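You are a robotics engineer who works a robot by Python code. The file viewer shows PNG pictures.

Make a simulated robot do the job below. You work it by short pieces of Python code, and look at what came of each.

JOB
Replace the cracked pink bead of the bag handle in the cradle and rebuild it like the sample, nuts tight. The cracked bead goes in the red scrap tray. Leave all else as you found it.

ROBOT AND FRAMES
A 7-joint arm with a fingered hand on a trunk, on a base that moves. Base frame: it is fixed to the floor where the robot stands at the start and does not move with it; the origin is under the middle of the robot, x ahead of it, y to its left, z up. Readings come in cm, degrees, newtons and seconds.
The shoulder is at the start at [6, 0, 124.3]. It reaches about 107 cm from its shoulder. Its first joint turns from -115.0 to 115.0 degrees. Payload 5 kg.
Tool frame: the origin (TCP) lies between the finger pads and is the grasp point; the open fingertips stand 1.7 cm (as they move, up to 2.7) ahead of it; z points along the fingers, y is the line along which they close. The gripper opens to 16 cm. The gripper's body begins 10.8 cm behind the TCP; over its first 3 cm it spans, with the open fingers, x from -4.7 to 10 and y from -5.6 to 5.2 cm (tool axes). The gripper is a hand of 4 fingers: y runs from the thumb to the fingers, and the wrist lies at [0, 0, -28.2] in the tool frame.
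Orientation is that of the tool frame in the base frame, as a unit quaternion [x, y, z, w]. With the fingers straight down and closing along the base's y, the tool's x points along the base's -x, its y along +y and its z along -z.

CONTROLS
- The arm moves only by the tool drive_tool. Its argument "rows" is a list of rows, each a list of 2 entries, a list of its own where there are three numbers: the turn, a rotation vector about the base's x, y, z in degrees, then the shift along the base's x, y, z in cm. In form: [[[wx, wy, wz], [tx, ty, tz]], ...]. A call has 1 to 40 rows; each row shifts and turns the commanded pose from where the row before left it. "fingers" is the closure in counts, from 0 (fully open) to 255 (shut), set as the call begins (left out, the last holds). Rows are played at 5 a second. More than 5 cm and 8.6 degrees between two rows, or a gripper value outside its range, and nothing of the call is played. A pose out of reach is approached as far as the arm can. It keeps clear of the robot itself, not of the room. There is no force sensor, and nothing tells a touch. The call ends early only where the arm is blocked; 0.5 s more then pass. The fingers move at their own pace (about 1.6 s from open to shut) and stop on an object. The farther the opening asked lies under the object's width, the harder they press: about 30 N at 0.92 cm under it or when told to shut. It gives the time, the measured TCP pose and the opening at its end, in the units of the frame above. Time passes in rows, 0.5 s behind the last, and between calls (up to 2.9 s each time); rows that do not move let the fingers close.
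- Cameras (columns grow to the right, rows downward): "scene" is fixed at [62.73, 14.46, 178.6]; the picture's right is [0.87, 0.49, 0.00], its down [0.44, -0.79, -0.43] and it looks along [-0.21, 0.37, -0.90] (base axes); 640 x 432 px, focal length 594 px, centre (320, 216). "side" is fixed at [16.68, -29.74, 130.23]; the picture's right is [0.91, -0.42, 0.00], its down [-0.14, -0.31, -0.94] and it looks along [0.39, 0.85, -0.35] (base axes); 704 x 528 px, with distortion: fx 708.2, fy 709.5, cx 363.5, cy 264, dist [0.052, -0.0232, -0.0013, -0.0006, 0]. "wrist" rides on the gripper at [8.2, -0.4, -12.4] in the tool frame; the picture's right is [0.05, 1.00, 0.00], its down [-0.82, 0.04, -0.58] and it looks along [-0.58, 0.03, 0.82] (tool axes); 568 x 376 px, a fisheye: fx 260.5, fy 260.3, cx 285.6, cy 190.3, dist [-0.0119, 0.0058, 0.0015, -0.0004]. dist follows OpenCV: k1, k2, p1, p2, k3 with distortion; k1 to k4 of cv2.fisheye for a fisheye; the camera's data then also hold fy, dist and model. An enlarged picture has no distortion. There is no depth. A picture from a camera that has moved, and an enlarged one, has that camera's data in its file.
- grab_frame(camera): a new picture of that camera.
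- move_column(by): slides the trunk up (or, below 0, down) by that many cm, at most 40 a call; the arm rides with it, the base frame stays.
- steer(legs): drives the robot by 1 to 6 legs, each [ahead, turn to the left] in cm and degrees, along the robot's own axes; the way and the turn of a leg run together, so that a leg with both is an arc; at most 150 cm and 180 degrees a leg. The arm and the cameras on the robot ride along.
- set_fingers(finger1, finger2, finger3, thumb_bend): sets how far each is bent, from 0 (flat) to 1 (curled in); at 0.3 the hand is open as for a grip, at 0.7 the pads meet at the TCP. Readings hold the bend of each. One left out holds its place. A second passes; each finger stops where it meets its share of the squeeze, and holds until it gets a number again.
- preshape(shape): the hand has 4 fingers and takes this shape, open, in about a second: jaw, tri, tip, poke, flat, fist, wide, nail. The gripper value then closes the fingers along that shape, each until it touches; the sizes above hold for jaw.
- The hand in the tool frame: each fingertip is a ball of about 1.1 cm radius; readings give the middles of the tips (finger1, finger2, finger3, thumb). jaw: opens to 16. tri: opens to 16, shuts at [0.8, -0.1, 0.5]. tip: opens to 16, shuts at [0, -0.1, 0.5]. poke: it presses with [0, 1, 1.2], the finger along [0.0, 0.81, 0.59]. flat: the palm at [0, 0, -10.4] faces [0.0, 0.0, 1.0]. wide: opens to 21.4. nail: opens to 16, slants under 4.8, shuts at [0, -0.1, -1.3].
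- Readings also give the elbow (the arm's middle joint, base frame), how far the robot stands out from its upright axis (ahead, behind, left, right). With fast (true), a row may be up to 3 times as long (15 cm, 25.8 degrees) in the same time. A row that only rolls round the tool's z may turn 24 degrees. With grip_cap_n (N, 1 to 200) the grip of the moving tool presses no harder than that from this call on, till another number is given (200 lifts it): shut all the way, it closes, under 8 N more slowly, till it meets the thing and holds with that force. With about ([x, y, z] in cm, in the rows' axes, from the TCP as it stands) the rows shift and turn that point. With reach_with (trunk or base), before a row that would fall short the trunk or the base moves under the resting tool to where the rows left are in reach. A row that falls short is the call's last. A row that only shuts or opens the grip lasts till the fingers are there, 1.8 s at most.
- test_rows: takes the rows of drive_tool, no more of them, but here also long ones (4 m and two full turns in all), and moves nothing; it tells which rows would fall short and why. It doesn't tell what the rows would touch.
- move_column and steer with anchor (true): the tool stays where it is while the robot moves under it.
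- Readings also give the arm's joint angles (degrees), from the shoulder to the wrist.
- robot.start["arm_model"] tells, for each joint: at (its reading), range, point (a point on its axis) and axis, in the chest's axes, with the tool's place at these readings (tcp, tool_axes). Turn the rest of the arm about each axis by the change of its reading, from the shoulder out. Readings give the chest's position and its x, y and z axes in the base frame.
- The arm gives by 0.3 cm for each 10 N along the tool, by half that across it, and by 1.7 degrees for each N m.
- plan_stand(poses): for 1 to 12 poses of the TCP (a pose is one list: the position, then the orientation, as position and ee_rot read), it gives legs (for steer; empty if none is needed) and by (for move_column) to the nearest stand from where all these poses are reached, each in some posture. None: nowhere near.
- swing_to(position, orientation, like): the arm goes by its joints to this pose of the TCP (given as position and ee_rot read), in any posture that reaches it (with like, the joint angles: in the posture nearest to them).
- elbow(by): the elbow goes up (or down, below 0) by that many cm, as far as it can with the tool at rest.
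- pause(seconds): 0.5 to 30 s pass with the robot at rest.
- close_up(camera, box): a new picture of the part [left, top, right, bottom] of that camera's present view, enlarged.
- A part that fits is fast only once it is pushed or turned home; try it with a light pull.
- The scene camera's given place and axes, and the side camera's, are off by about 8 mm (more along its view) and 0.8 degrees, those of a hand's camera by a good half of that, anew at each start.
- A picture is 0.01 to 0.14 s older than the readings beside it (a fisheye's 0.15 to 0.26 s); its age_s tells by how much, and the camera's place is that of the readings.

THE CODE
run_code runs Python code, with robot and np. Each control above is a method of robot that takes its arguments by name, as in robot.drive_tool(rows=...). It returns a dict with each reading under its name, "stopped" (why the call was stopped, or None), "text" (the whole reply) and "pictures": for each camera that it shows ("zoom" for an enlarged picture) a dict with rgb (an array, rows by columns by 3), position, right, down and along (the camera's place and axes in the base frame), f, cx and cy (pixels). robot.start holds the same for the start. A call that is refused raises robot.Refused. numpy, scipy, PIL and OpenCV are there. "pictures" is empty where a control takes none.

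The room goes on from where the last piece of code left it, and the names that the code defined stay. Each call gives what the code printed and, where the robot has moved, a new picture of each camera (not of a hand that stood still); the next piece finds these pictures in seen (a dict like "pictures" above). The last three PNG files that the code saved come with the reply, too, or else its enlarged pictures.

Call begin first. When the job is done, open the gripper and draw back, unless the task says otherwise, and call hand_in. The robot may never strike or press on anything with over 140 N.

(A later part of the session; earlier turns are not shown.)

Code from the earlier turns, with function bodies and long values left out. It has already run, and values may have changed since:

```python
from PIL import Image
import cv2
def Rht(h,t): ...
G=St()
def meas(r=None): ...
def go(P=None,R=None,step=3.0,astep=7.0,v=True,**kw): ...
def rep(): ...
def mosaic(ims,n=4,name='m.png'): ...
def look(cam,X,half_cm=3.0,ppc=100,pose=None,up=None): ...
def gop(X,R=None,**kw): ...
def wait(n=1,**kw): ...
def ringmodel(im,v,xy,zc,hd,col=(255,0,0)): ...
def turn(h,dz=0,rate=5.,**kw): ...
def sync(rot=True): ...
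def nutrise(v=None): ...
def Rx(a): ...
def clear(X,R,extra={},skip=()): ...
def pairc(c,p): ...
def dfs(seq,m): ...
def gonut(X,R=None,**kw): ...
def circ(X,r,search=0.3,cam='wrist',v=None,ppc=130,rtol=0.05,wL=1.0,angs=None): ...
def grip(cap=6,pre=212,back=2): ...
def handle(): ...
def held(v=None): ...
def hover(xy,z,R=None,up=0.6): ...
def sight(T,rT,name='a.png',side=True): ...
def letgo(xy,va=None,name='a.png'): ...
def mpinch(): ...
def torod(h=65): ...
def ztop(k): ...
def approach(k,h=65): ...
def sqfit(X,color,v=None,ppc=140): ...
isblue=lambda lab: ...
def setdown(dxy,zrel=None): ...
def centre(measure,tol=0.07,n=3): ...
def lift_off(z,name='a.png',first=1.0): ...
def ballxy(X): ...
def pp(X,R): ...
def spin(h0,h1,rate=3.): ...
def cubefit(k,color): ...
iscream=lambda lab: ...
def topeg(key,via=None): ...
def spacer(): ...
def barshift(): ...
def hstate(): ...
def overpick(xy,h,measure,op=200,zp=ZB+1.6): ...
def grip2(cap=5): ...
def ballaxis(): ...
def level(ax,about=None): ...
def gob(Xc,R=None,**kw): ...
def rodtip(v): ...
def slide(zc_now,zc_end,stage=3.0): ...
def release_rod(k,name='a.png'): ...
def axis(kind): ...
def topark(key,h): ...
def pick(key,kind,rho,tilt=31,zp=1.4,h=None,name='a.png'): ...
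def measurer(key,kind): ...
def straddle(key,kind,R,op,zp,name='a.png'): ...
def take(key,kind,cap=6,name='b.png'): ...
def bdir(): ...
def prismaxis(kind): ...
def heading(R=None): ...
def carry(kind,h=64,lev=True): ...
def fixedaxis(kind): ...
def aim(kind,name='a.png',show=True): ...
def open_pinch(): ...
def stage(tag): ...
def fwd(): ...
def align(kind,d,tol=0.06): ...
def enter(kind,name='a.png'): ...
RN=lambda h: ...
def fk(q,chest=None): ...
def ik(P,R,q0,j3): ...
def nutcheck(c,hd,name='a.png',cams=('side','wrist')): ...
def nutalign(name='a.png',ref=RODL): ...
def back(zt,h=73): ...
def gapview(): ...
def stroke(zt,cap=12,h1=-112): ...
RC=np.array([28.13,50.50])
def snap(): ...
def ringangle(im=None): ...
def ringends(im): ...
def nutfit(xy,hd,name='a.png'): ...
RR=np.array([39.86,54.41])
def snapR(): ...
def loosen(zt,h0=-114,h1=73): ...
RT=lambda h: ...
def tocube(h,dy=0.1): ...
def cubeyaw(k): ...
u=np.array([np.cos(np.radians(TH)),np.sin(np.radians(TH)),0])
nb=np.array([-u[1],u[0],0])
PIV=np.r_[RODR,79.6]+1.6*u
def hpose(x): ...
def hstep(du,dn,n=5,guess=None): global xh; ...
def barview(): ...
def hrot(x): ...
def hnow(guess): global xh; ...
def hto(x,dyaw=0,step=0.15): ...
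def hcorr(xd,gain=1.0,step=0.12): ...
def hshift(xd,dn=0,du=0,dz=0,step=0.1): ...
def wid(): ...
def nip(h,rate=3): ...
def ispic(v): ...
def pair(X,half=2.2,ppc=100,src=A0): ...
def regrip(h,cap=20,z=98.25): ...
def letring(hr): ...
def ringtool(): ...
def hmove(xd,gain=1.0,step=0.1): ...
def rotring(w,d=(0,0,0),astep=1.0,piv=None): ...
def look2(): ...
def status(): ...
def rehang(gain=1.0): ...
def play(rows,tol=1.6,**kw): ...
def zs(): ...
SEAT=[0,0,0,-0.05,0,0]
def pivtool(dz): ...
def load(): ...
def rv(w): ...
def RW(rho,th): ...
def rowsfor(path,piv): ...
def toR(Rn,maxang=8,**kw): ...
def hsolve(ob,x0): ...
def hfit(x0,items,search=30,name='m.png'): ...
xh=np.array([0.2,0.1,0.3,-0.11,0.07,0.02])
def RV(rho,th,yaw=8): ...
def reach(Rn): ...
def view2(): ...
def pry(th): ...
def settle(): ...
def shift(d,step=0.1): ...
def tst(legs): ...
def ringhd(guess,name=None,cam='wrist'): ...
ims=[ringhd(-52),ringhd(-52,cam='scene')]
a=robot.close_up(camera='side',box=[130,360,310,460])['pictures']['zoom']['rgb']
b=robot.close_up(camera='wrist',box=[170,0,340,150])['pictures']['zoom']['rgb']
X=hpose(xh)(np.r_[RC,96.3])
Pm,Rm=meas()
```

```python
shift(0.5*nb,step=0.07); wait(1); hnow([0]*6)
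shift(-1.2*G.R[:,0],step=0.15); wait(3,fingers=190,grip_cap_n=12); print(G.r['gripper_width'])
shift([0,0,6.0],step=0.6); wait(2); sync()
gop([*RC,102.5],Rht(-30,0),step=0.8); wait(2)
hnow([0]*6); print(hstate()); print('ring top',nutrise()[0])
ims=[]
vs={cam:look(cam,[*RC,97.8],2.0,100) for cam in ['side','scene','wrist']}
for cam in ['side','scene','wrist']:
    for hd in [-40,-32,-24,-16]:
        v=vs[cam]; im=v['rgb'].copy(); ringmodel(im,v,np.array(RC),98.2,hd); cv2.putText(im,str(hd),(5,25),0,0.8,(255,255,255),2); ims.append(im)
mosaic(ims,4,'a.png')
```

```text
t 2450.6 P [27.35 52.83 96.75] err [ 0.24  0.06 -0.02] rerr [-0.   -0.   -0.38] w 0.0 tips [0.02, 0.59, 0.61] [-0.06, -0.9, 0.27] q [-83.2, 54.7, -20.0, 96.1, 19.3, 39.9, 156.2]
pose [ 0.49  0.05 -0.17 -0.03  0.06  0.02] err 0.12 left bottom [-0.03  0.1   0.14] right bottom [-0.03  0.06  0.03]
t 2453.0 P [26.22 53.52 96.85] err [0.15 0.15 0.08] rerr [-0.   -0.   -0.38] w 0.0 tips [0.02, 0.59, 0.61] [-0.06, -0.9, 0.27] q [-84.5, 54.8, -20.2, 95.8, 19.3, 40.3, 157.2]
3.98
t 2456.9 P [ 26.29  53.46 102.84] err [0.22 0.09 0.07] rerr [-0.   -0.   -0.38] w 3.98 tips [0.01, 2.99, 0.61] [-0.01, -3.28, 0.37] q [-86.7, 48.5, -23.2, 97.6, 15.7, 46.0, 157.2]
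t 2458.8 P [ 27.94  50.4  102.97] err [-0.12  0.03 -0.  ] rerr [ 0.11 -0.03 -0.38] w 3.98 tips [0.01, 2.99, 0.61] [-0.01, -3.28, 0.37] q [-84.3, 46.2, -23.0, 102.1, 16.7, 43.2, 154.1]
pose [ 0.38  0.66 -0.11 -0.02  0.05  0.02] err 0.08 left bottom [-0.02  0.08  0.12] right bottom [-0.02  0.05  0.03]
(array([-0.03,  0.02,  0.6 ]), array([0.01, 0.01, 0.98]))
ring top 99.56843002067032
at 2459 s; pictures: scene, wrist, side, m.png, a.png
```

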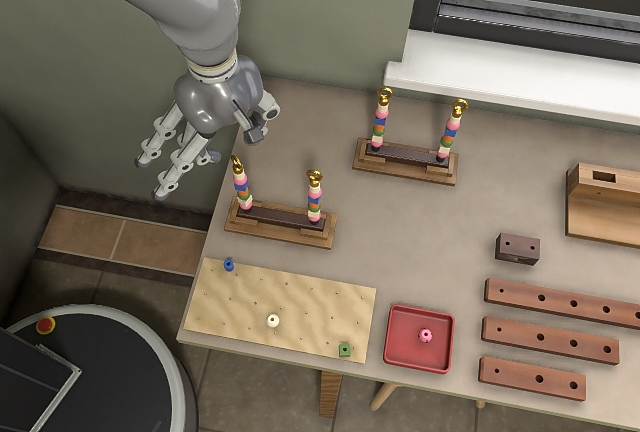

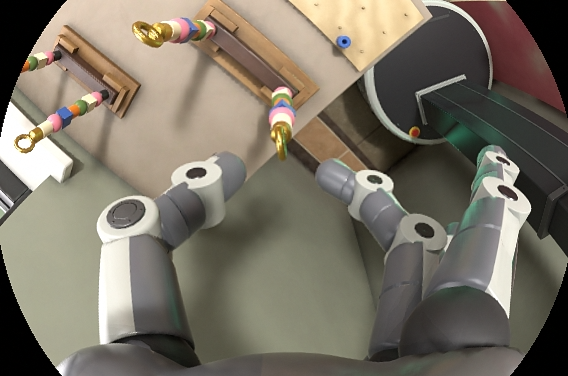

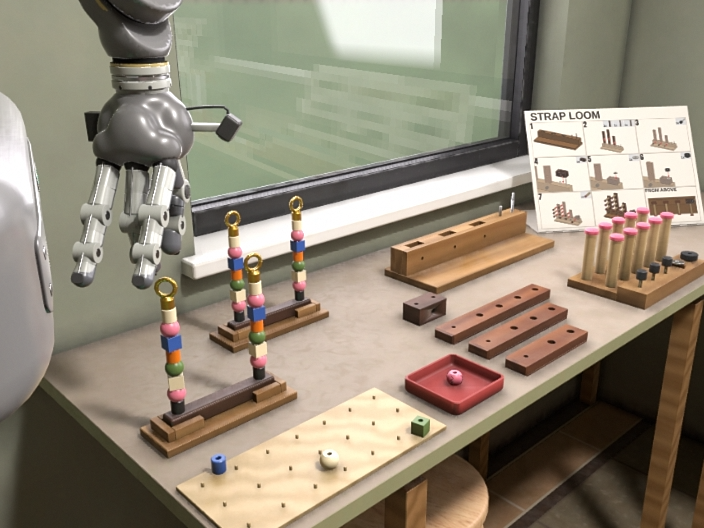

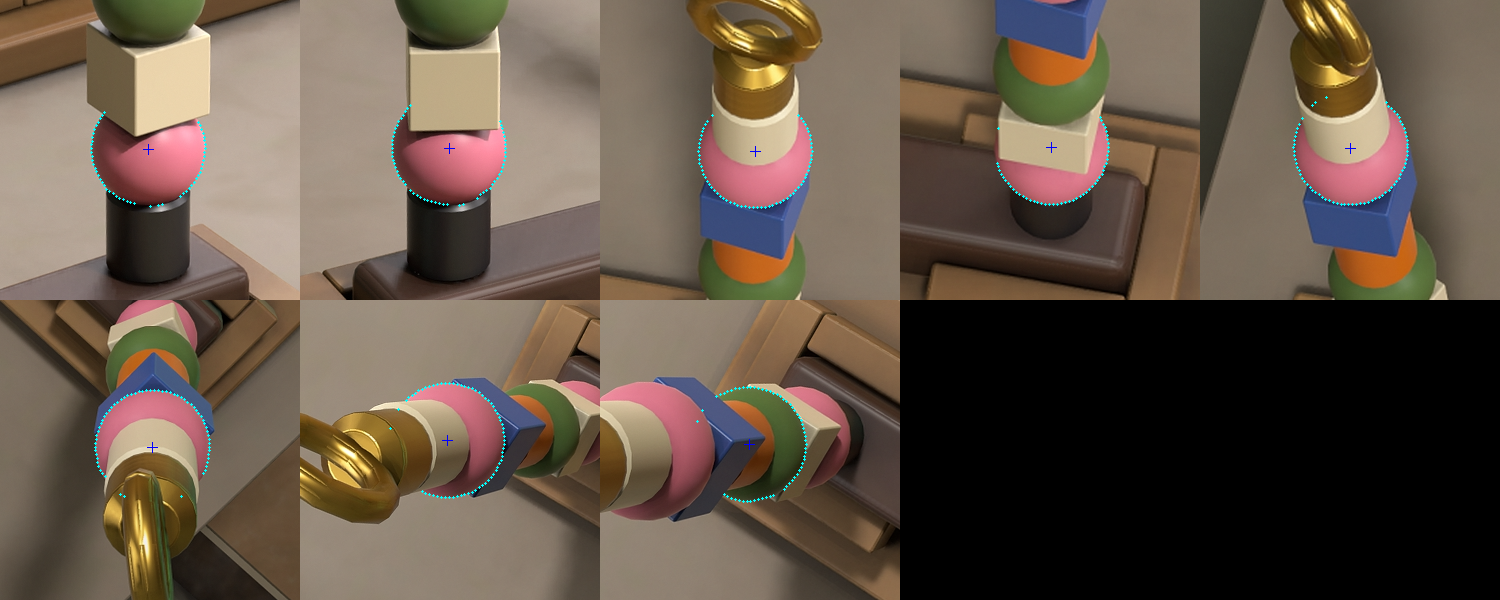

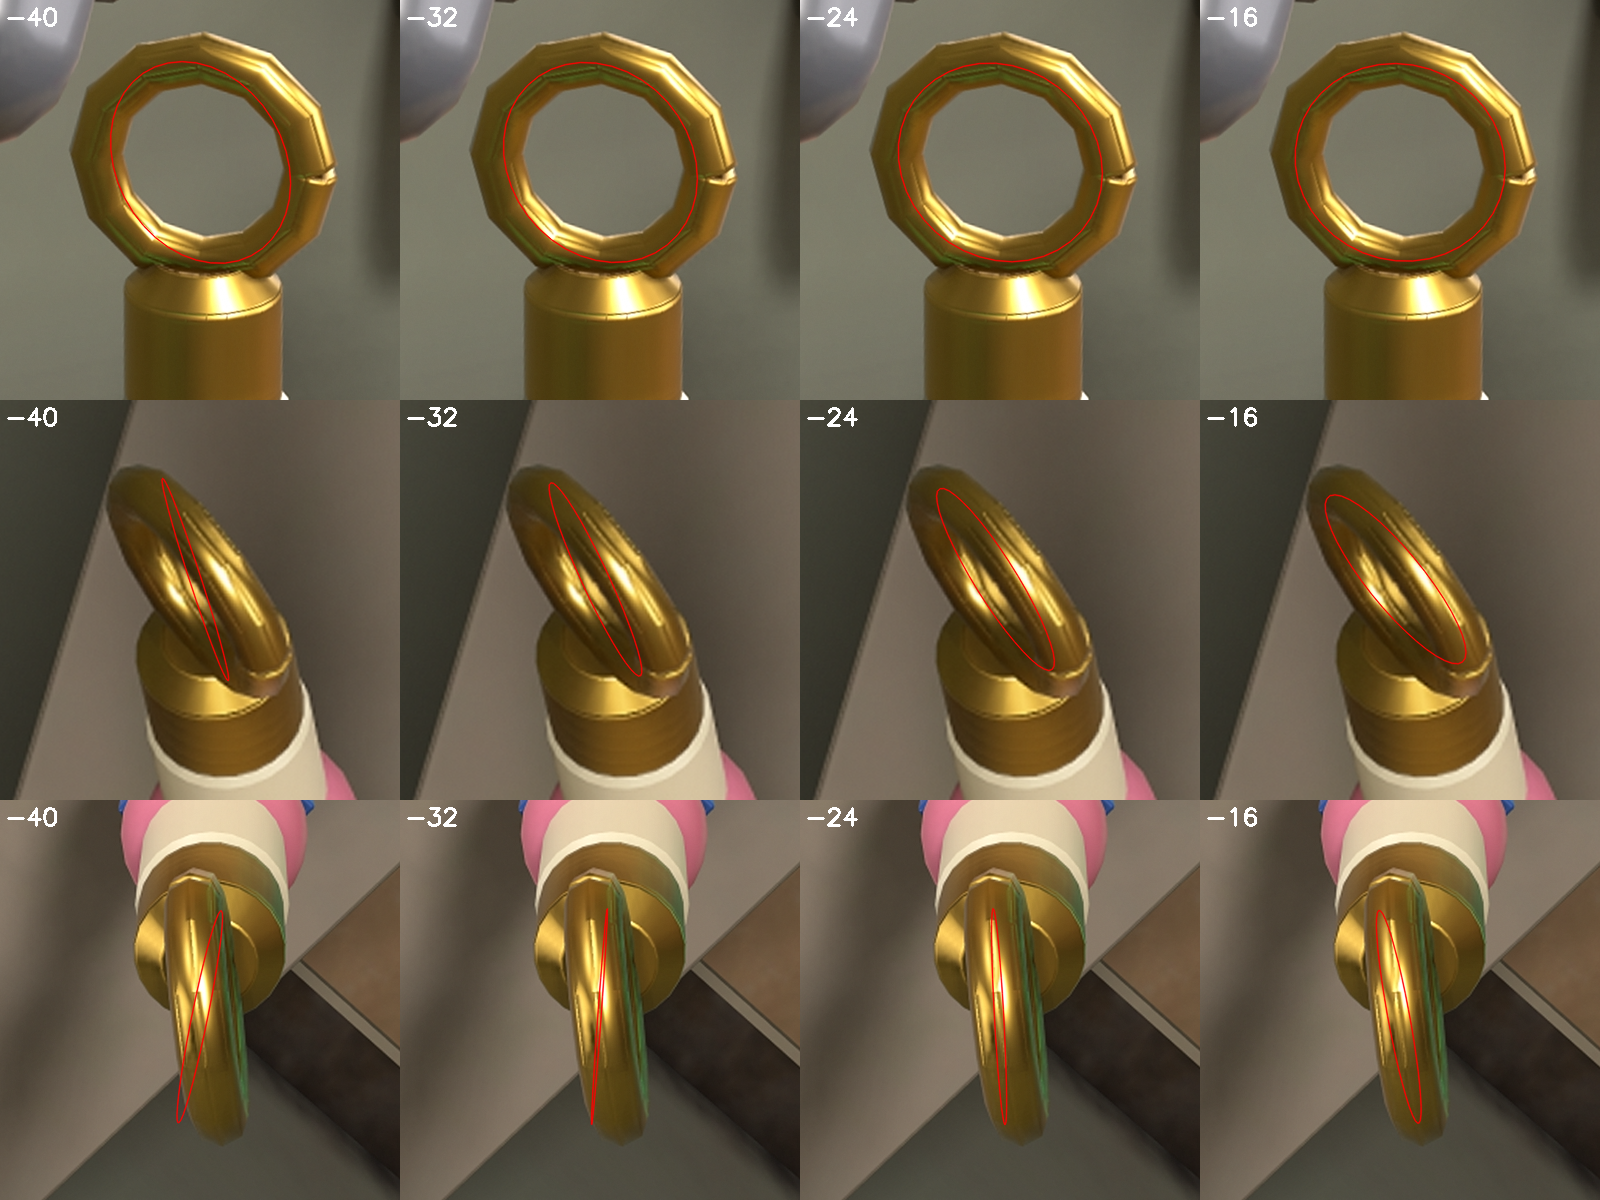

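```python
turn(-19,rate=4); sync(); gop([*RC,98.25],Rht(G.h,0),step=0.6,v=False); wait(2,fingers=215,grip_cap_n=12)
for i in range(2):
    e=mpinch()-np.r_[RC,98.25]; print('e',e)
    if np.abs(e).max()<0.09: break
    go(G.P-0.7*e*(np.abs(e)>0.06),v=False); wait(2)
ims=[snapR()]
wait(2,fingers=232); wait(3,fingers=250); print(G.r['gripper_width'],G.r['fingertips'],hstate())
ims.append(snapR()); print(ringends(ims[0]),ringends(ims[1]))
mosaic(ims,2,'a.png')
print(robot.test_rows(rows=[[[0,0,-5],[0,0,0]]]*22)['text'][:250])
```

```text
t 2460.2 P [ 27.94  50.38 102.98] err [-0.14  0.02  0.01] rerr [ 0.11 -0.02 -0.45] w 3.98 tips [0.01, 2.99, 0.61] [-0.01, -3.28, 0.37] q [-82.4, 45.6, -20.5, 102.1, 13.7, 42.6, 146.0]
e [-0.18  0.09  0.07]
e [ 0.07  0.06 -0.14]
Traceback (most recent call last):
  File "code294", line 6, in <module>
    ims=[snapR()]
         ~~~~~^^
  File "code178", line 1, in snapR
    def snapR(): return top(pinch()-[0,0,0.8],2.6,70)['rgb']
                        ~~~^^^^^^^^^^^^^^^^^^^^^^^^^^
TypeError: 'numpy.ndarray' object is not callable
at 2466 s; pictures: scene, wrist, side
```

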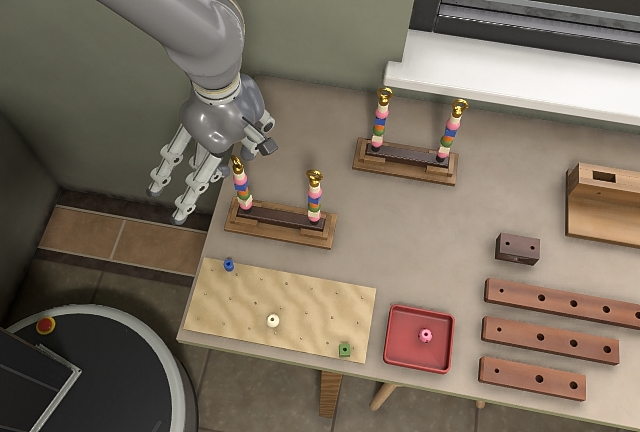

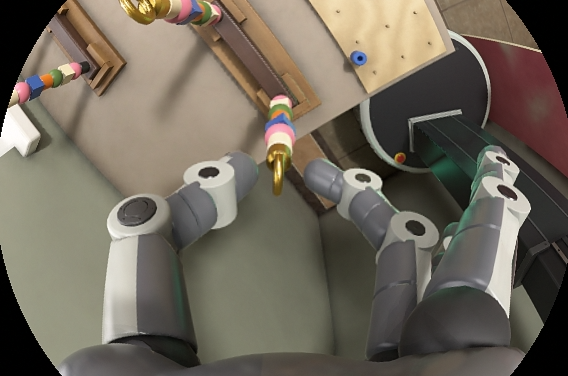

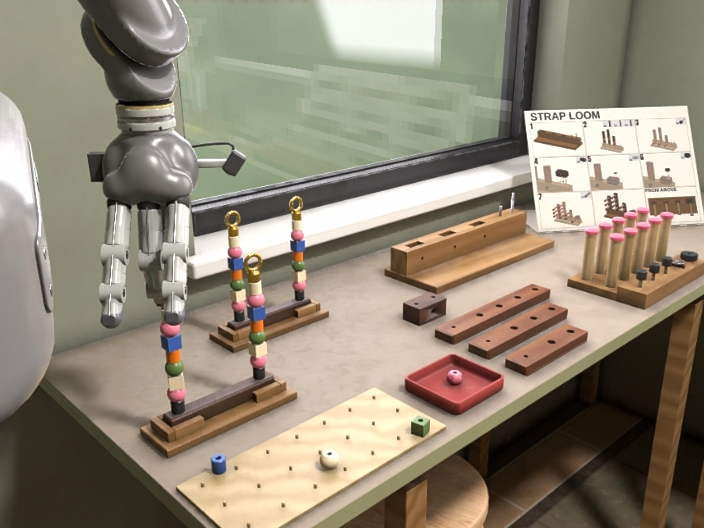

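```python
def top(X,half=2.2,ppc=150):
    return look('wrist',X,half,ppc,pose=(G.P,G.R))
print(mpinch()-np.r_[RC,98.25])
ims=[snapR()]
wait(2,fingers=232); wait(3,fingers=250); print(G.r['gripper_width'],G.r['fingertips'],hstate())
ims.append(snapR()); print(ringends(ims[0]),ringends(ims[1]))
mosaic(ims,2,'a.png')
print(robot.test_rows(rows=[[[0,0,-5],[0,0,0]]]*22)['text'][:250])
```

```text
[-0.07 -0.1   0.02]
0.25 [[3.04, 12.3, -1.27], [-0.01, 1.24, 0.75], [-3.02, 12.38, -1.36], [0.01, -1.36, 0.42]] (array([-0.04,  0.02,  0.59]), array([0.  , 0.01, 0.98]))
-3.7 -3.4
would fall short: row 13, 14, 15, 16, 17, 18, 19, 20, 21, 22 (row 13: the arm would meet the robot's body; short by 0.0 cm and 4.0 degrees; another posture of the arm reaches the last pose; with reach_with the robot looks for a place from which the r
at 2468 s; pictures: scene, wrist, side, a.png
```

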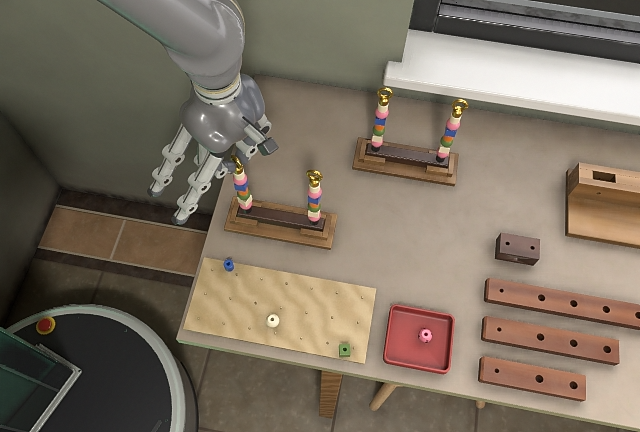

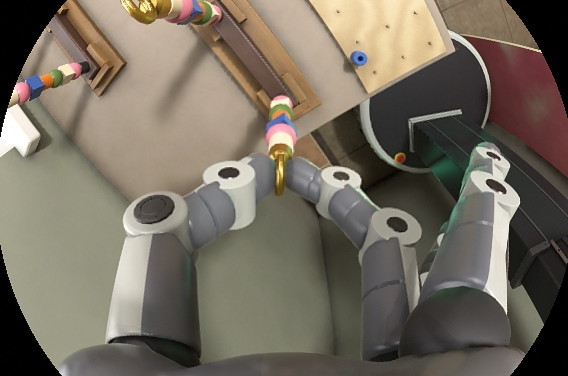

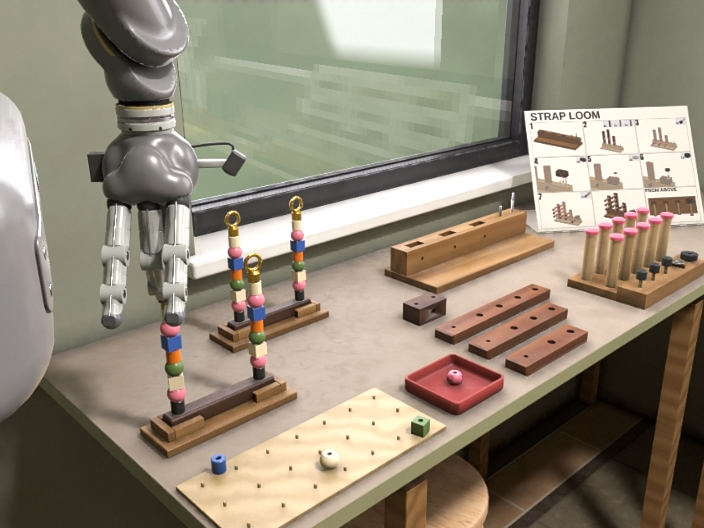

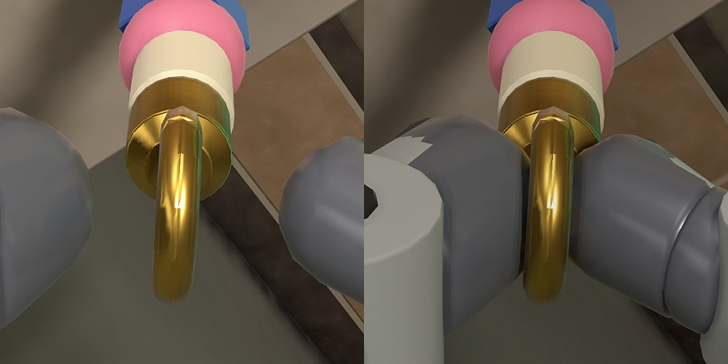

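```python
def nip2(h,rate=3):
    turn(h,rate=rate); wait(1); im=snapR(); a=ringends(im); ims.append(im); t=G.r['fingertips']; hs=hstate()
    print('   hand',G.h,'a',a,'ring',round(G.h+(a+2.1)/0.84,1),'gap',round(t[1][1]-t[3][1],2),'tip z',t[1][2],t[3][2],hs)
    return a,t,hs
ims=[]
for h in [-31,-43,-55,-67,-77]:
    a,t,hs=nip2(h)
    if t[1][1]<0.6 or np.abs(hs[0][:2]).max()>0.25 or a>30: break
mosaic(ims,5,'a.png')
```

```text
t 2469.5 P [28.   50.4  98.75] err [-0.13  0.09 -0.02] rerr [ 0.11 -0.03  0.26] w 0.34 tips [-0.03, 1.16, 0.61] [-0.05, -1.46, 0.39] q [-83.1, 50.8, -21.4, 101.2, 20.5, 39.2, 153.6]
   hand -31 a 1.1 ring -27.2 gap 2.62 tip z 0.61 0.39 (array([-0.04,  0.02,  0.59]), array([0.  , 0.  , 0.98]))
t 2471.2 P [27.99 50.44 98.75] err [-0.11  0.11 -0.02] rerr [-0.06  0.15 -0.07] w 0.26 tips [0.02, 1.26, 0.66] [-0.04, -1.47, 0.56] q [-87.7, 52.6, -27.6, 100.9, 27.6, 42.2, 159.5]
   hand -43 a 9.8 ring -28.8 gap 2.75 tip z 0.66 0.46 (array([-0.02,  0.01,  0.59]), array([0.01, 0.01, 0.98]))
t 2473.0 P [27.88 50.46 98.8 ] err [-0.2   0.11  0.03] rerr [-0.1   0.05  0.13] w 0.36 tips [0.01, 1.4, 0.76] [-0.02, -1.59, 0.46] q [-91.6, 54.3, -32.7, 100.8, 32.9, 45.1, 166.6]
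   hand -55 a nan ring nan gap 2.85 tip z 0.74 0.39 (array([ 0.01, -0.02,  0.59]), array([0.  , 0.01, 0.98]))
t 2475.0 P [27.84 50.44 98.81] err [-0.23  0.06  0.04] rerr [-0.19  0.13  0.57] w 0.41 tips [-0.02, 1.46, 0.67] [0.0, -1.64, 0.38] q [-95.8, 57.0, -38.5, 100.7, 38.7, 48.9, 172.7]
   hand -67 a nan ring nan gap 3.06 tip z 0.77 0.38 (array([ 0.  , -0.01,  0.58]), array([-0.01,  0.01,  0.98]))
t 2477.0 P [28.   50.58 98.72] err [-0.06  0.17 -0.05] rerr [-0.09  0.07  0.65] w 0.26 tips [0.01, 1.19, 0.58] [-0.02, -1.28, 0.34] q [-104.0, 63.8, -50.8, 100.7, 48.9, 58.8, 172.7]
   hand -77 a nan ring nan gap 2.62 tip z 0.58 0.39 (array([0.07, 0.01, 0.59]), array([0.04, 0.16, 0.98]))
at 2478 s; pictures: scene, wrist, side, a.png
```

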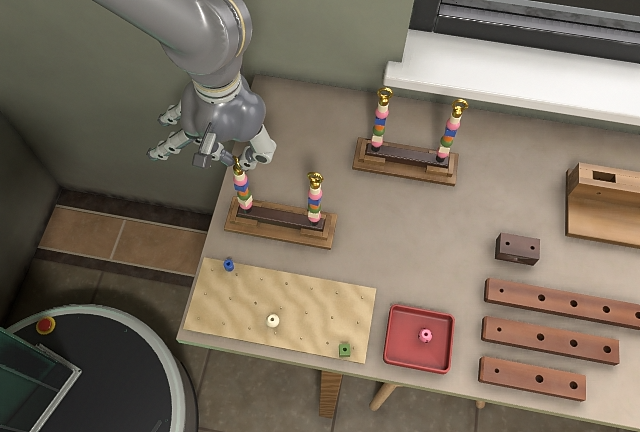

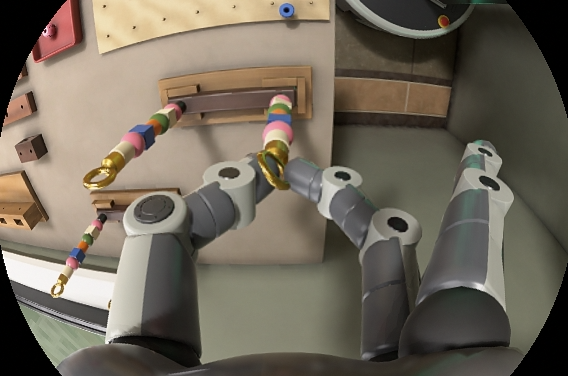

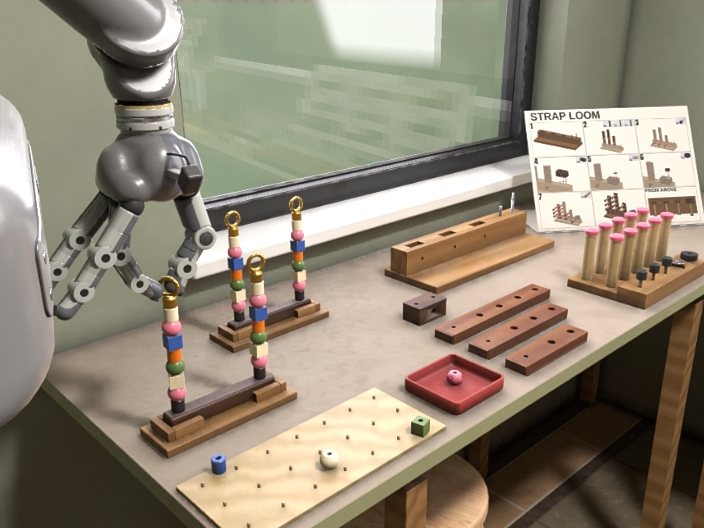

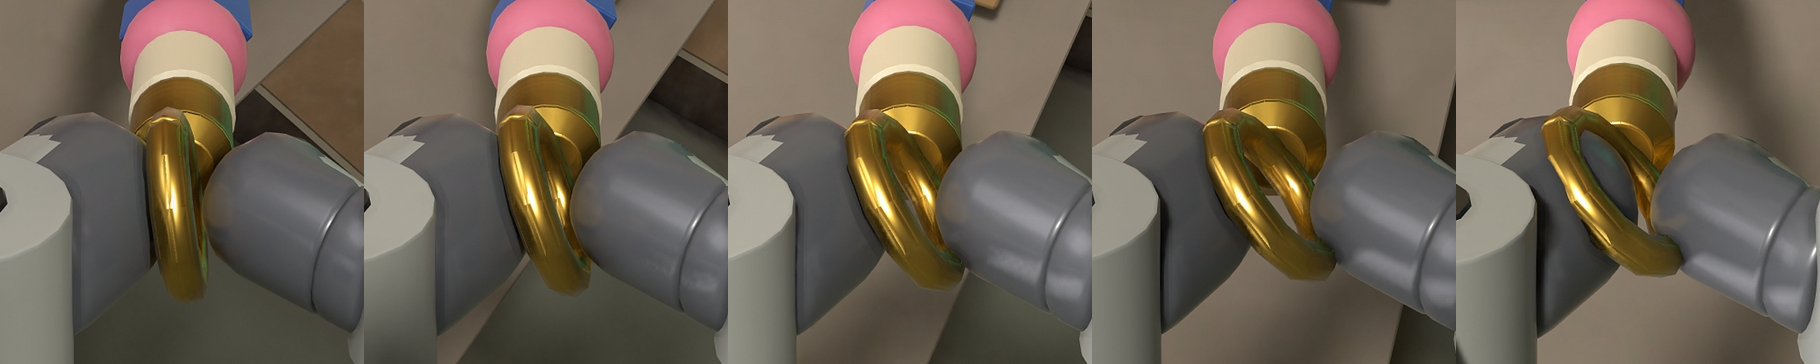

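```python
turn(-45,rate=3); wait(1); ims=[snapR()]; print(ringends(ims[0]),hstate())
wait(3,fingers=200); turn(-32,rate=4); wait(2); ims.append(snapR()); a=ringends(ims[1]); print('free ring',G.h+(a+2.1)/0.84,hstate())
hnow([0]*6)
vs={cam:look(cam,[*RC,97.8],2.0,91) for cam in ['wrist']}
for hd in [-40,-32,-24]:
    v=vs['wrist']; im=v['rgb'].copy(); ringmodel(im,v,np.array(RC),98.2,hd); cv2.putText(im,str(hd),(5,25),0,0.8,(255,255,255),2); ims.append(im)
mosaic(ims,5,'a.png')
```

```text
t 2480.3 P [27.95 50.51 98.77] err [-0.15  0.18 -0.  ] rerr [-0.11  0.04  0.08] w 0.37 tips [0.01, 1.19, 0.58] [0.01, -1.43, 0.39] q [-99.6, 59.6, -44.0, 100.8, 43.6, 52.9, 146.3]
4.6 (array([-0.01, -0.01,  0.6 ]), array([0.  , 0.01, 0.98]))
t 2483.0 P [27.99 50.41 98.81] err [-0.14  0.1   0.04] rerr [-0.08  0.14  0.09] w 3.44 tips [-0.06, 2.81, 0.62] [-0.09, -3.02, 0.37] q [-97.6, 57.9, -41.2, 101.0, 41.0, 50.5, 135.9]
free ring -32.0 (array([-0.01, -0.01,  0.59]), array([0.  , 0.01, 0.98]))
pose [ 0.19  0.29 -0.45 -0.01  0.01 -0.02] err 0.07 left bottom [-0.01  0.12  0.03] right bottom [-0.01  0.02 -0.01]
at 2483 s; pictures: scene, wrist, side, m.png, a.png
```

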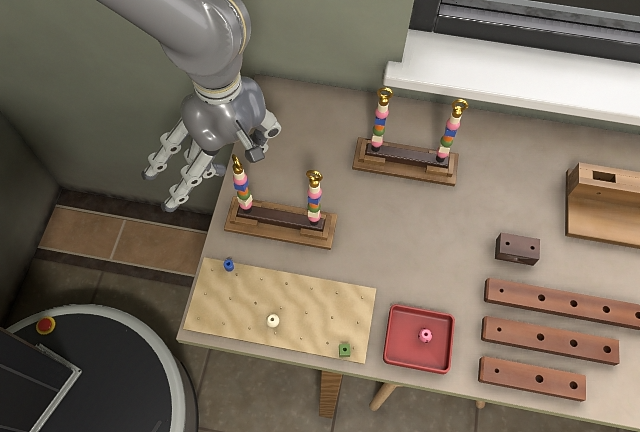

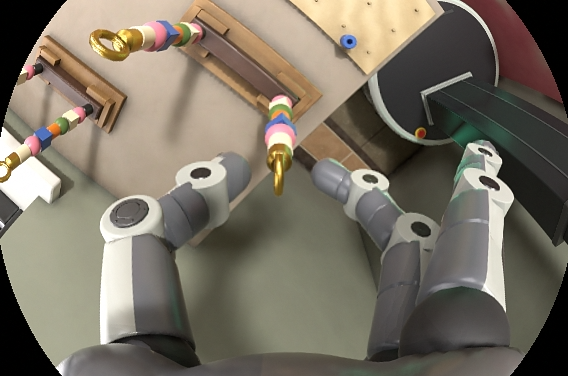

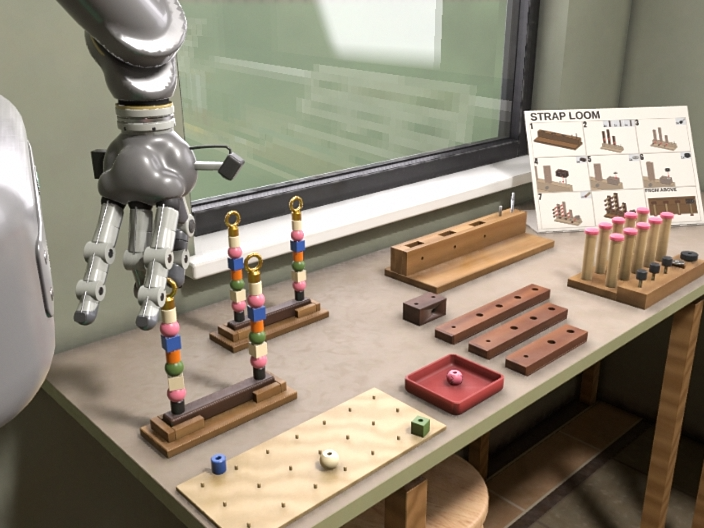

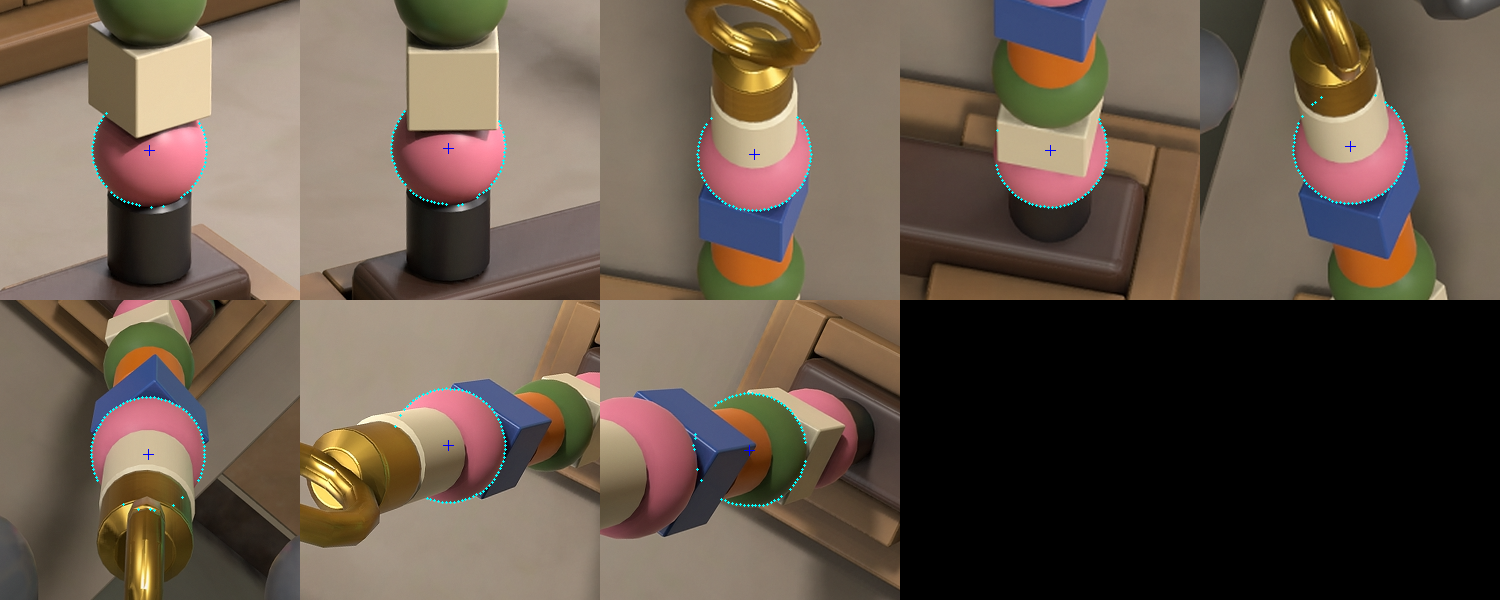

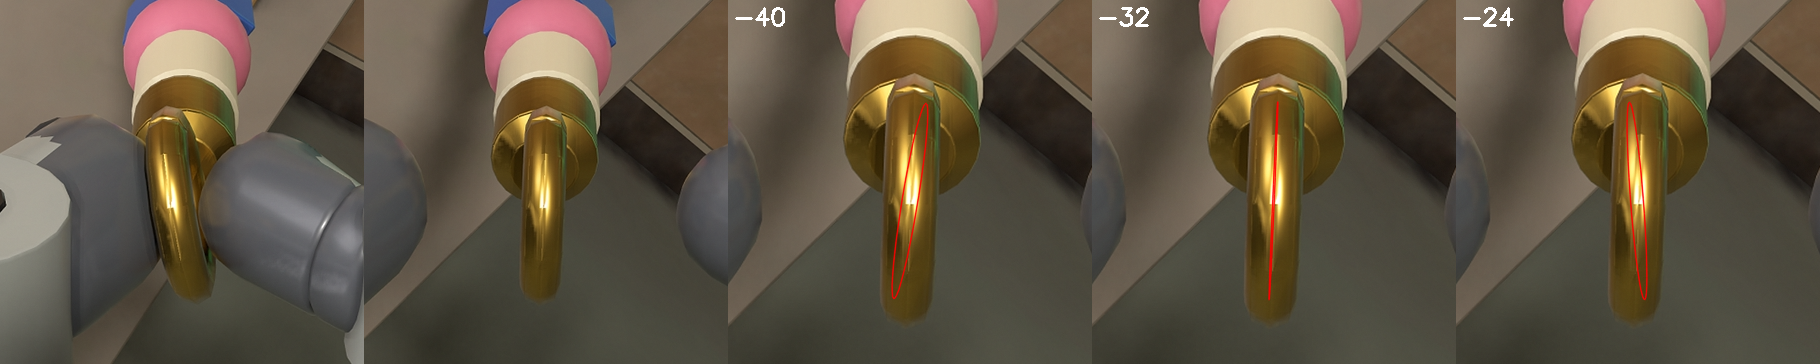

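```python
wait(2,fingers=190); sync(); shift([0,0,7],step=1.0)
tst([([40,35,111],Rht(-10,0)),([48,23,112],Rht(40,0))])
gop([40,35,111],Rht(-10,0),step=2.5,astep=5); gop([48,23,112],Rht(40,0),step=2.5,astep=6); wait(2); print(G.r['elbow'])
def tshift(a,b,box,m=25):
    x0,y0,x1,y1=box
    f=lambda im:cv2.GaussianBlur(cv2.cvtColor(im,cv2.COLOR_RGB2LAB).astype(np.float32),(0,0),3)
    A,Bb=f(a),f(b); r=cv2.matchTemplate(Bb[y0-m:y1+m,x0-m:x1+m],A[y0:y1,x0:x1],cv2.TM_CCOEFF_NORMED); _,q,_,(x,y)=cv2.minMaxLoc(r)
    sp=lambda l,c,rr:(l-rr)/(2*(l-2*c+rr))
    return np.round([x-m+sp(r[y,x-1],r[y,x],r[y,x+1]),y-m+sp(r[y-1,x],r[y,x],r[y+1,x]),q],2)
def heights():
    ims=[]
    for nm,X,box in [('Lnut',np.r_[RC,96.2],(100,120,340,340)),('Lpink',np.r_[RC,92.8],(70,80,370,370)),('Lbar',np.r_[RC,81.6],(60,160,380,330)),('Rnut',np.r_[RR,96.2],(130,120,340,340)),('Rbar',np.r_[RR,81.6],(60,160,380,330))]:
        a,b=pair(X); print(nm,tshift(a,b,box)); ims.append(np.vstack([a,b]))
    mosaic([cv2.resize(i,None,fx=0.8,fy=0.8) for i in ims],5,'a.png')
heights()
print(ik(G.P,G.R,[2.6,36.1,40,114.3,158.3,-48.8,-58.5],40))
```

```text
t 2486.0 P [ 27.88  50.17 105.63] err [-0.11 -0.24 -0.15] rerr [-0.    0.    0.06] w 4.01 tips [-0.04, 3.07, 0.76] [0.0, -3.28, 0.37] q [-101.5, 51.7, -46.7, 102.8, 34.5, 56.8, 137.1]
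6 every row is in reach
fingertips at the last pose, as now bent (base frame): [[58.1, 15.7, 113.5], [50.1, 20.5, 111.8], [53.9, 11.4, 114.0], [46.0, 25.4, 112.0]]
t 2488.3 P [ 40.08  34.9  111.31] err [ 0.11  0.05 -0.16] rerr [0.24 0.09 0.13] w 4.01 tips [-0.04, 3.07, 0.76] [0.0, -3.28, 0.37] q [-83.1, 36.8, -45.8, 114.6, 24.3, 52.1, 100.6]
t 2490.6 P [ 48.01  22.8  112.48] err [-0.09 -0.09  0.01] rerr [0.03 0.25 0.5 ] w 4.01 tips [-0.04, 3.07, 0.76] [0.0, -3.28, 0.37] q [-56.6, 30.0, -33.6, 115.9, 12.5, 48.0, 44.3]
[19.91, 17.11, 168.02]
Lnut [6.03 0.51 0.78]
Lpink [4.8  0.93 0.87]
Lbar [-1.29  1.24  0.9 ]
Rnut [8.67 2.21 0.97]
Rbar [0.27 5.72 0.98]
(array([  4.9,  32. ,  40. , 115.9, 162.8, -49.6, -63.2]), np.float64(0.0))
at 2491 s; pictures: scene, wrist, side, a.png
```

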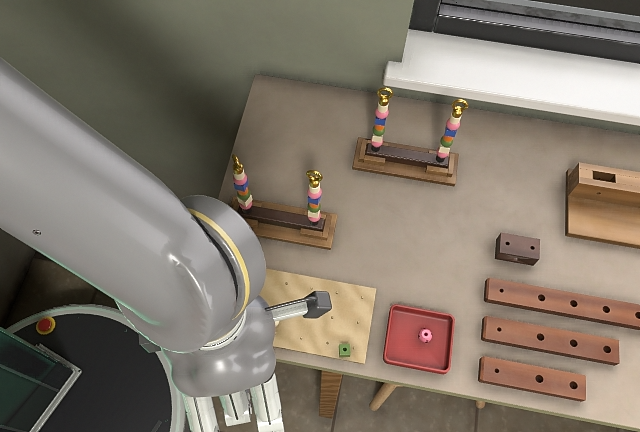

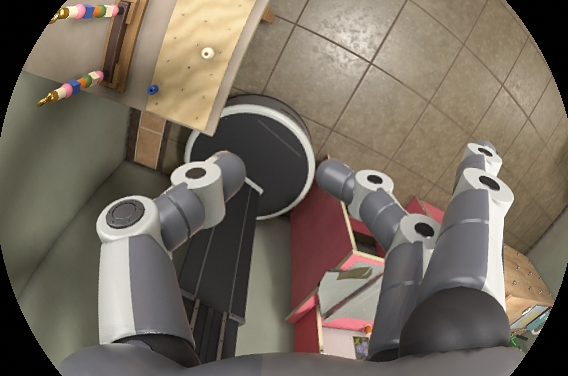

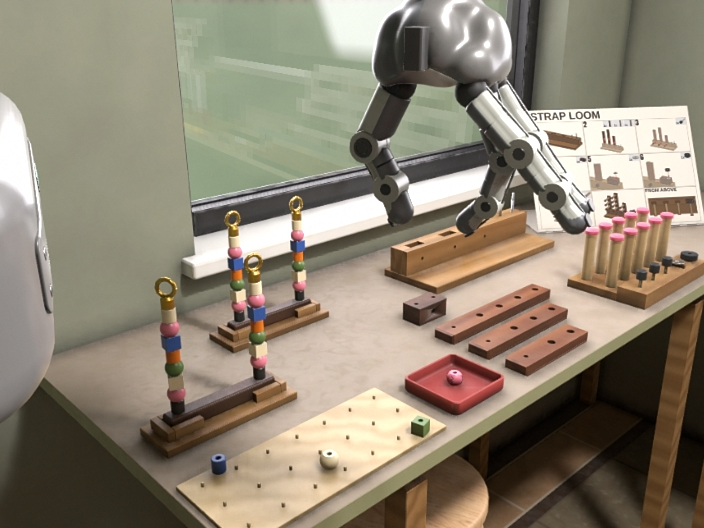

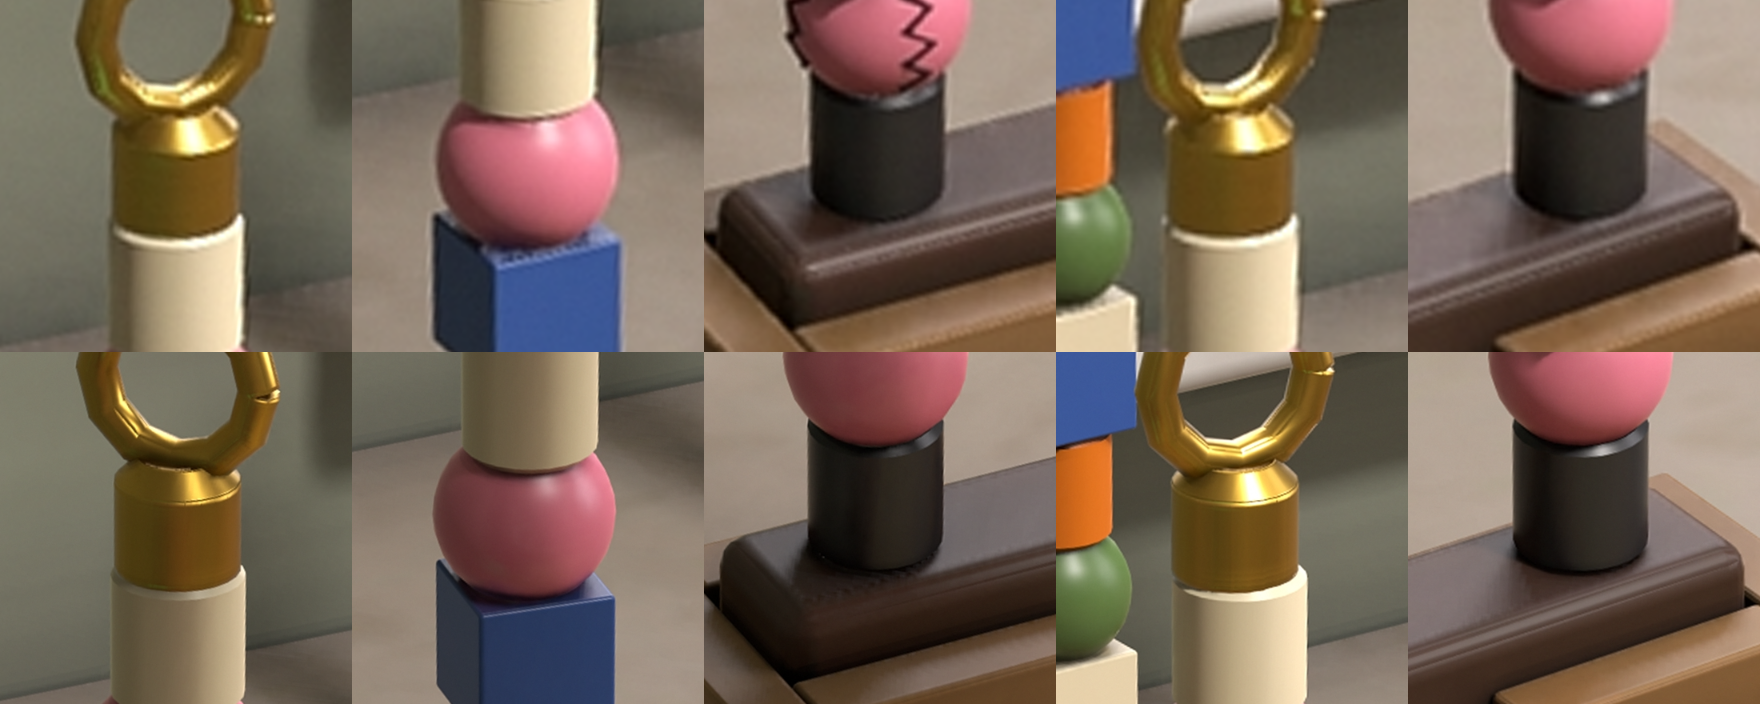

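```python
for c in (250,252,253,254,255):
    wait(4,fingers=c,grip_cap_n=20); t=G.r['fingertips']; print(c,G.r['gripper_width'],round(t[1][1]-t[3][1],2),t[1],t[3],G.r['bend'])
wait(3,fingers=190)
```

```text
250 0.38 2.68 [0.03, 1.15, 0.61] [0.05, -1.53, 0.36] [0.02, 0.69, 0.01, 0.69]
252 0.01 1.77 [-0.05, 0.88, 0.61] [0.08, -0.89, 0.41] [0.17, 0.71, 0.16, 0.7]
253 0.01 1.77 [-0.05, 0.88, 0.61] [0.08, -0.89, 0.41] [0.27, 0.71, 0.27, 0.7]
254 0.01 1.77 [-0.05, 0.88, 0.61] [0.08, -0.89, 0.41] [0.27, 0.71, 0.27, 0.7]
255 0.01 1.77 [-0.05, 0.88, 0.61] [0.08, -0.89, 0.41] [0.27, 0.71, 0.27, 0.7]
at 2504 s; pictures: scene, wrist, side
```

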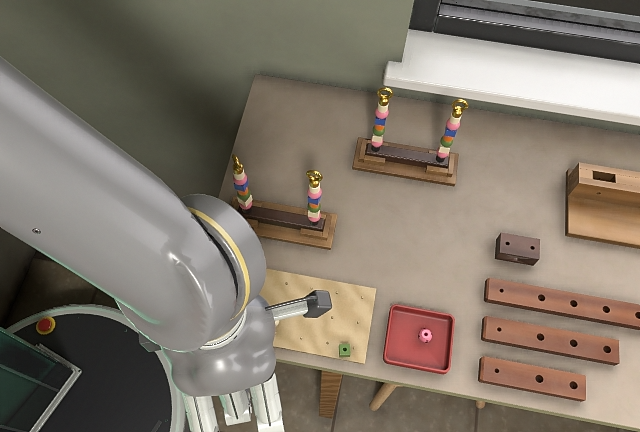

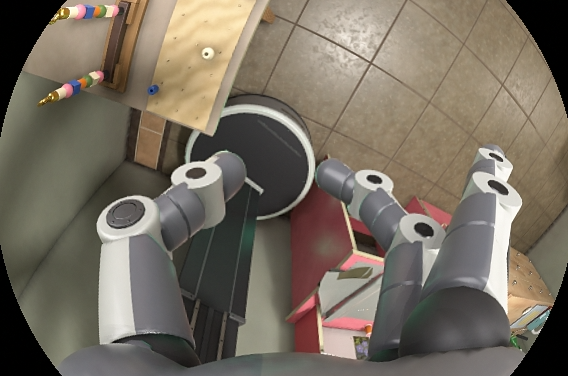

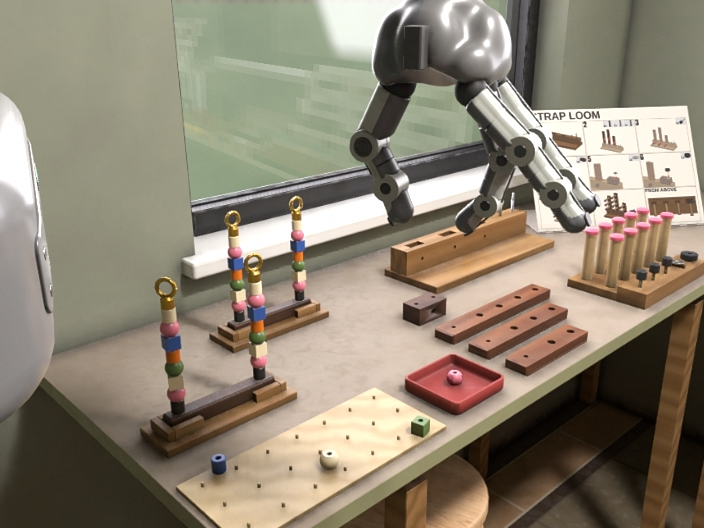

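```python
wait(3,fingers=240,grip_cap_n=22)
for b in (0.70,0.71,0.715):
    G.r=robot.set_fingers(finger2=b,thumb_bend=b); t=G.r['fingertips']; print(b,G.r['gripper_width'],round(t[1][1]-t[3][1],2),t[1],t[3],G.r['bend'])
    wait(3); t=G.r['fingertips']; print('   later',round(t[1][1]-t[3][1],2),t[1],t[3],G.r['bend'],G.r['shape'])
wait(4,fingers=190); print(G.r['shape'],G.r['fingertips'])
```

```text
0.7 12.68 2.37 [0.04, 1.05, 0.57] [0.04, -1.32, 0.41] [0.02, 0.7, 0.02, 0.69]
   later 2.37 [0.04, 1.05, 0.57] [0.04, -1.32, 0.41] [0.02, 0.7, 0.02, 0.69] fingers
0.71 12.52 2.28 [-0.01, 1.06, 0.6] [0.04, -1.22, 0.32] [0.02, 0.7, 0.02, 0.7]
   later 2.21 [-0.01, 1.06, 0.6] [-0.03, -1.15, 0.4] [0.02, 0.7, 0.02, 0.7] fingers
0.715 12.51 2.21 [-0.01, 1.06, 0.6] [-0.03, -1.15, 0.4] [0.02, 0.7, 0.02, 0.7]
   later 2.21 [-0.01, 1.06, 0.6] [-0.03, -1.15, 0.4] [0.02, 0.7, 0.02, 0.7] fingers
tip [[3.0, 12.34, -1.52], [0.04, 3.13, 0.72], [-3.04, 12.35, -1.28], [0.03, -3.32, 0.39]]
at 2513 s; pictures: scene, wrist, side
```

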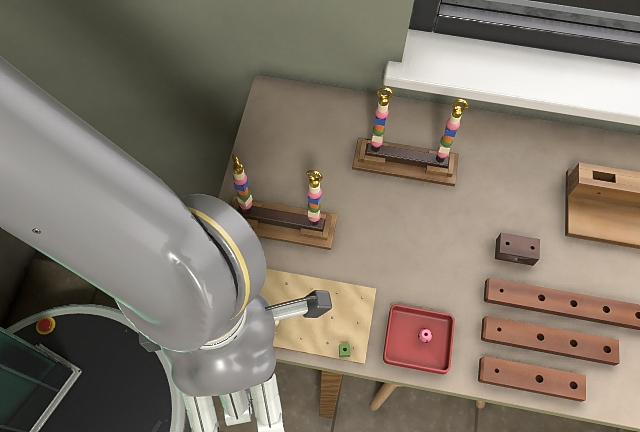

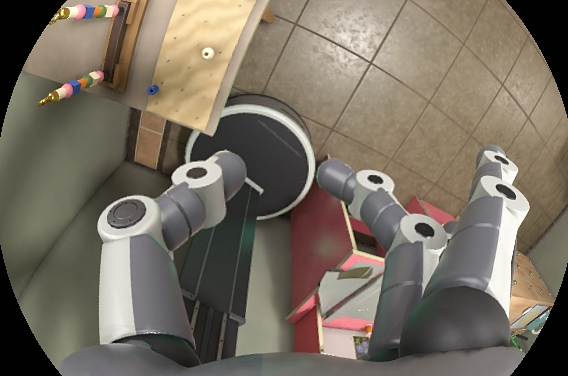

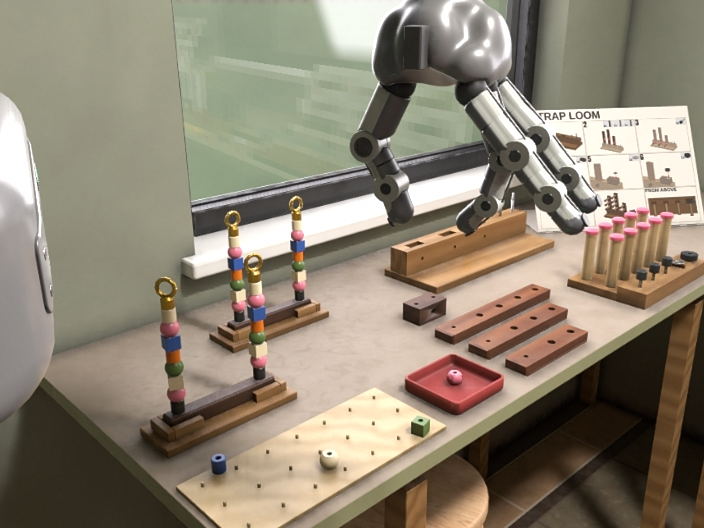

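```python
sync()
tst([([40,35,111],Rht(-10,0)),([*RC,105],Rht(-32,0)),([*RC,98.25],Rht(-32,0)),([*RC,98.25],Rht(-60,0)),([*RC,98.25],Rht(-78,0))])
gop([40,35,111],Rht(-10,0),step=2.5,astep=6); gop([*RC,105],Rht(-32,0),step=2.0,astep=5); G.h=-32; wait(2); sync()
gop([*RC,101.5],Rht(-32,0),step=1.0,v=False); wait(1); sync()
gop([*RC,98.25],Rht(G.h,0),step=0.5,v=False); wait(2,fingers=215,grip_cap_n=22)
for i in range(3):
    e=mpinch()-np.r_[RC,98.25]; print('e',e)
    if np.abs(e).max()<0.09: break
    go(G.P-0.6*e*(np.abs(e)>0.06),v=False); wait(2)
rep(); ims=[snapR()]; print(ringends(ims[0]),hstate())
nutcheck(np.r_[RC,98.2],-32,cams=('wrist',))
print(robot.test_rows(rows=[[[0,0,-4],[0,0,0]]]*20)['text'][:200])
```

```text
10 every row is in reach
fingertips at the last pose, as now bent (base frame): [[16.5, 45.0, 100.1], [25.0, 49.9, 97.9], [15.4, 50.9, 99.9], [31.3, 51.3, 98.2]]
t 2514.8 P [ 39.98  34.94 111.21] err [ 0.01  0.09 -0.26] rerr [-0.22  0.13 -0.1 ] w 3.92 tips [0.04, 3.13, 0.72] [0.03, -3.32, 0.39] q [-83.1, 37.0, -45.6, 114.3, 24.1, 52.0, 101.3]
t 2517.5 P [ 28.08  50.54 105.24] err [ 0.03  0.17 -0.23] rerr [-0.19  0.17  0.2 ] w 3.92 tips [0.04, 3.13, 0.72] [0.03, -3.32, 0.39] q [-100.8, 52.4, -46.3, 101.8, 34.3, 57.1, 137.1]
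e [ 0.15 -0.03  0.08]
e [ 0.19 -0.04 -0.1 ]
e [-0.13 -0.01 -0.09]
t 2525.8 P [28.16 50.26 98.71] err [ 0.23 -0.11 -0.07] rerr [-0.19  0.17  0.31] w 2.51 tips [0.05, 2.26, 0.63] [0.01, -2.45, 0.41] q [-97.7, 58.4, -41.5, 100.7, 41.3, 51.1, 135.4]
-1.8 (array([-0.01, -0.01,  0.59]), array([0.  , 0.01, 0.98]))
would fall short: row 13, 14, 15, 16, 17, 18, 19, 20 (row 13: the arm would meet the robot's body; short by 0.0 cm and 4.0 degrees; another posture of the arm reaches the last pose; with reach_with th
at 2526 s; pictures: scene, wrist, side, a.png
```

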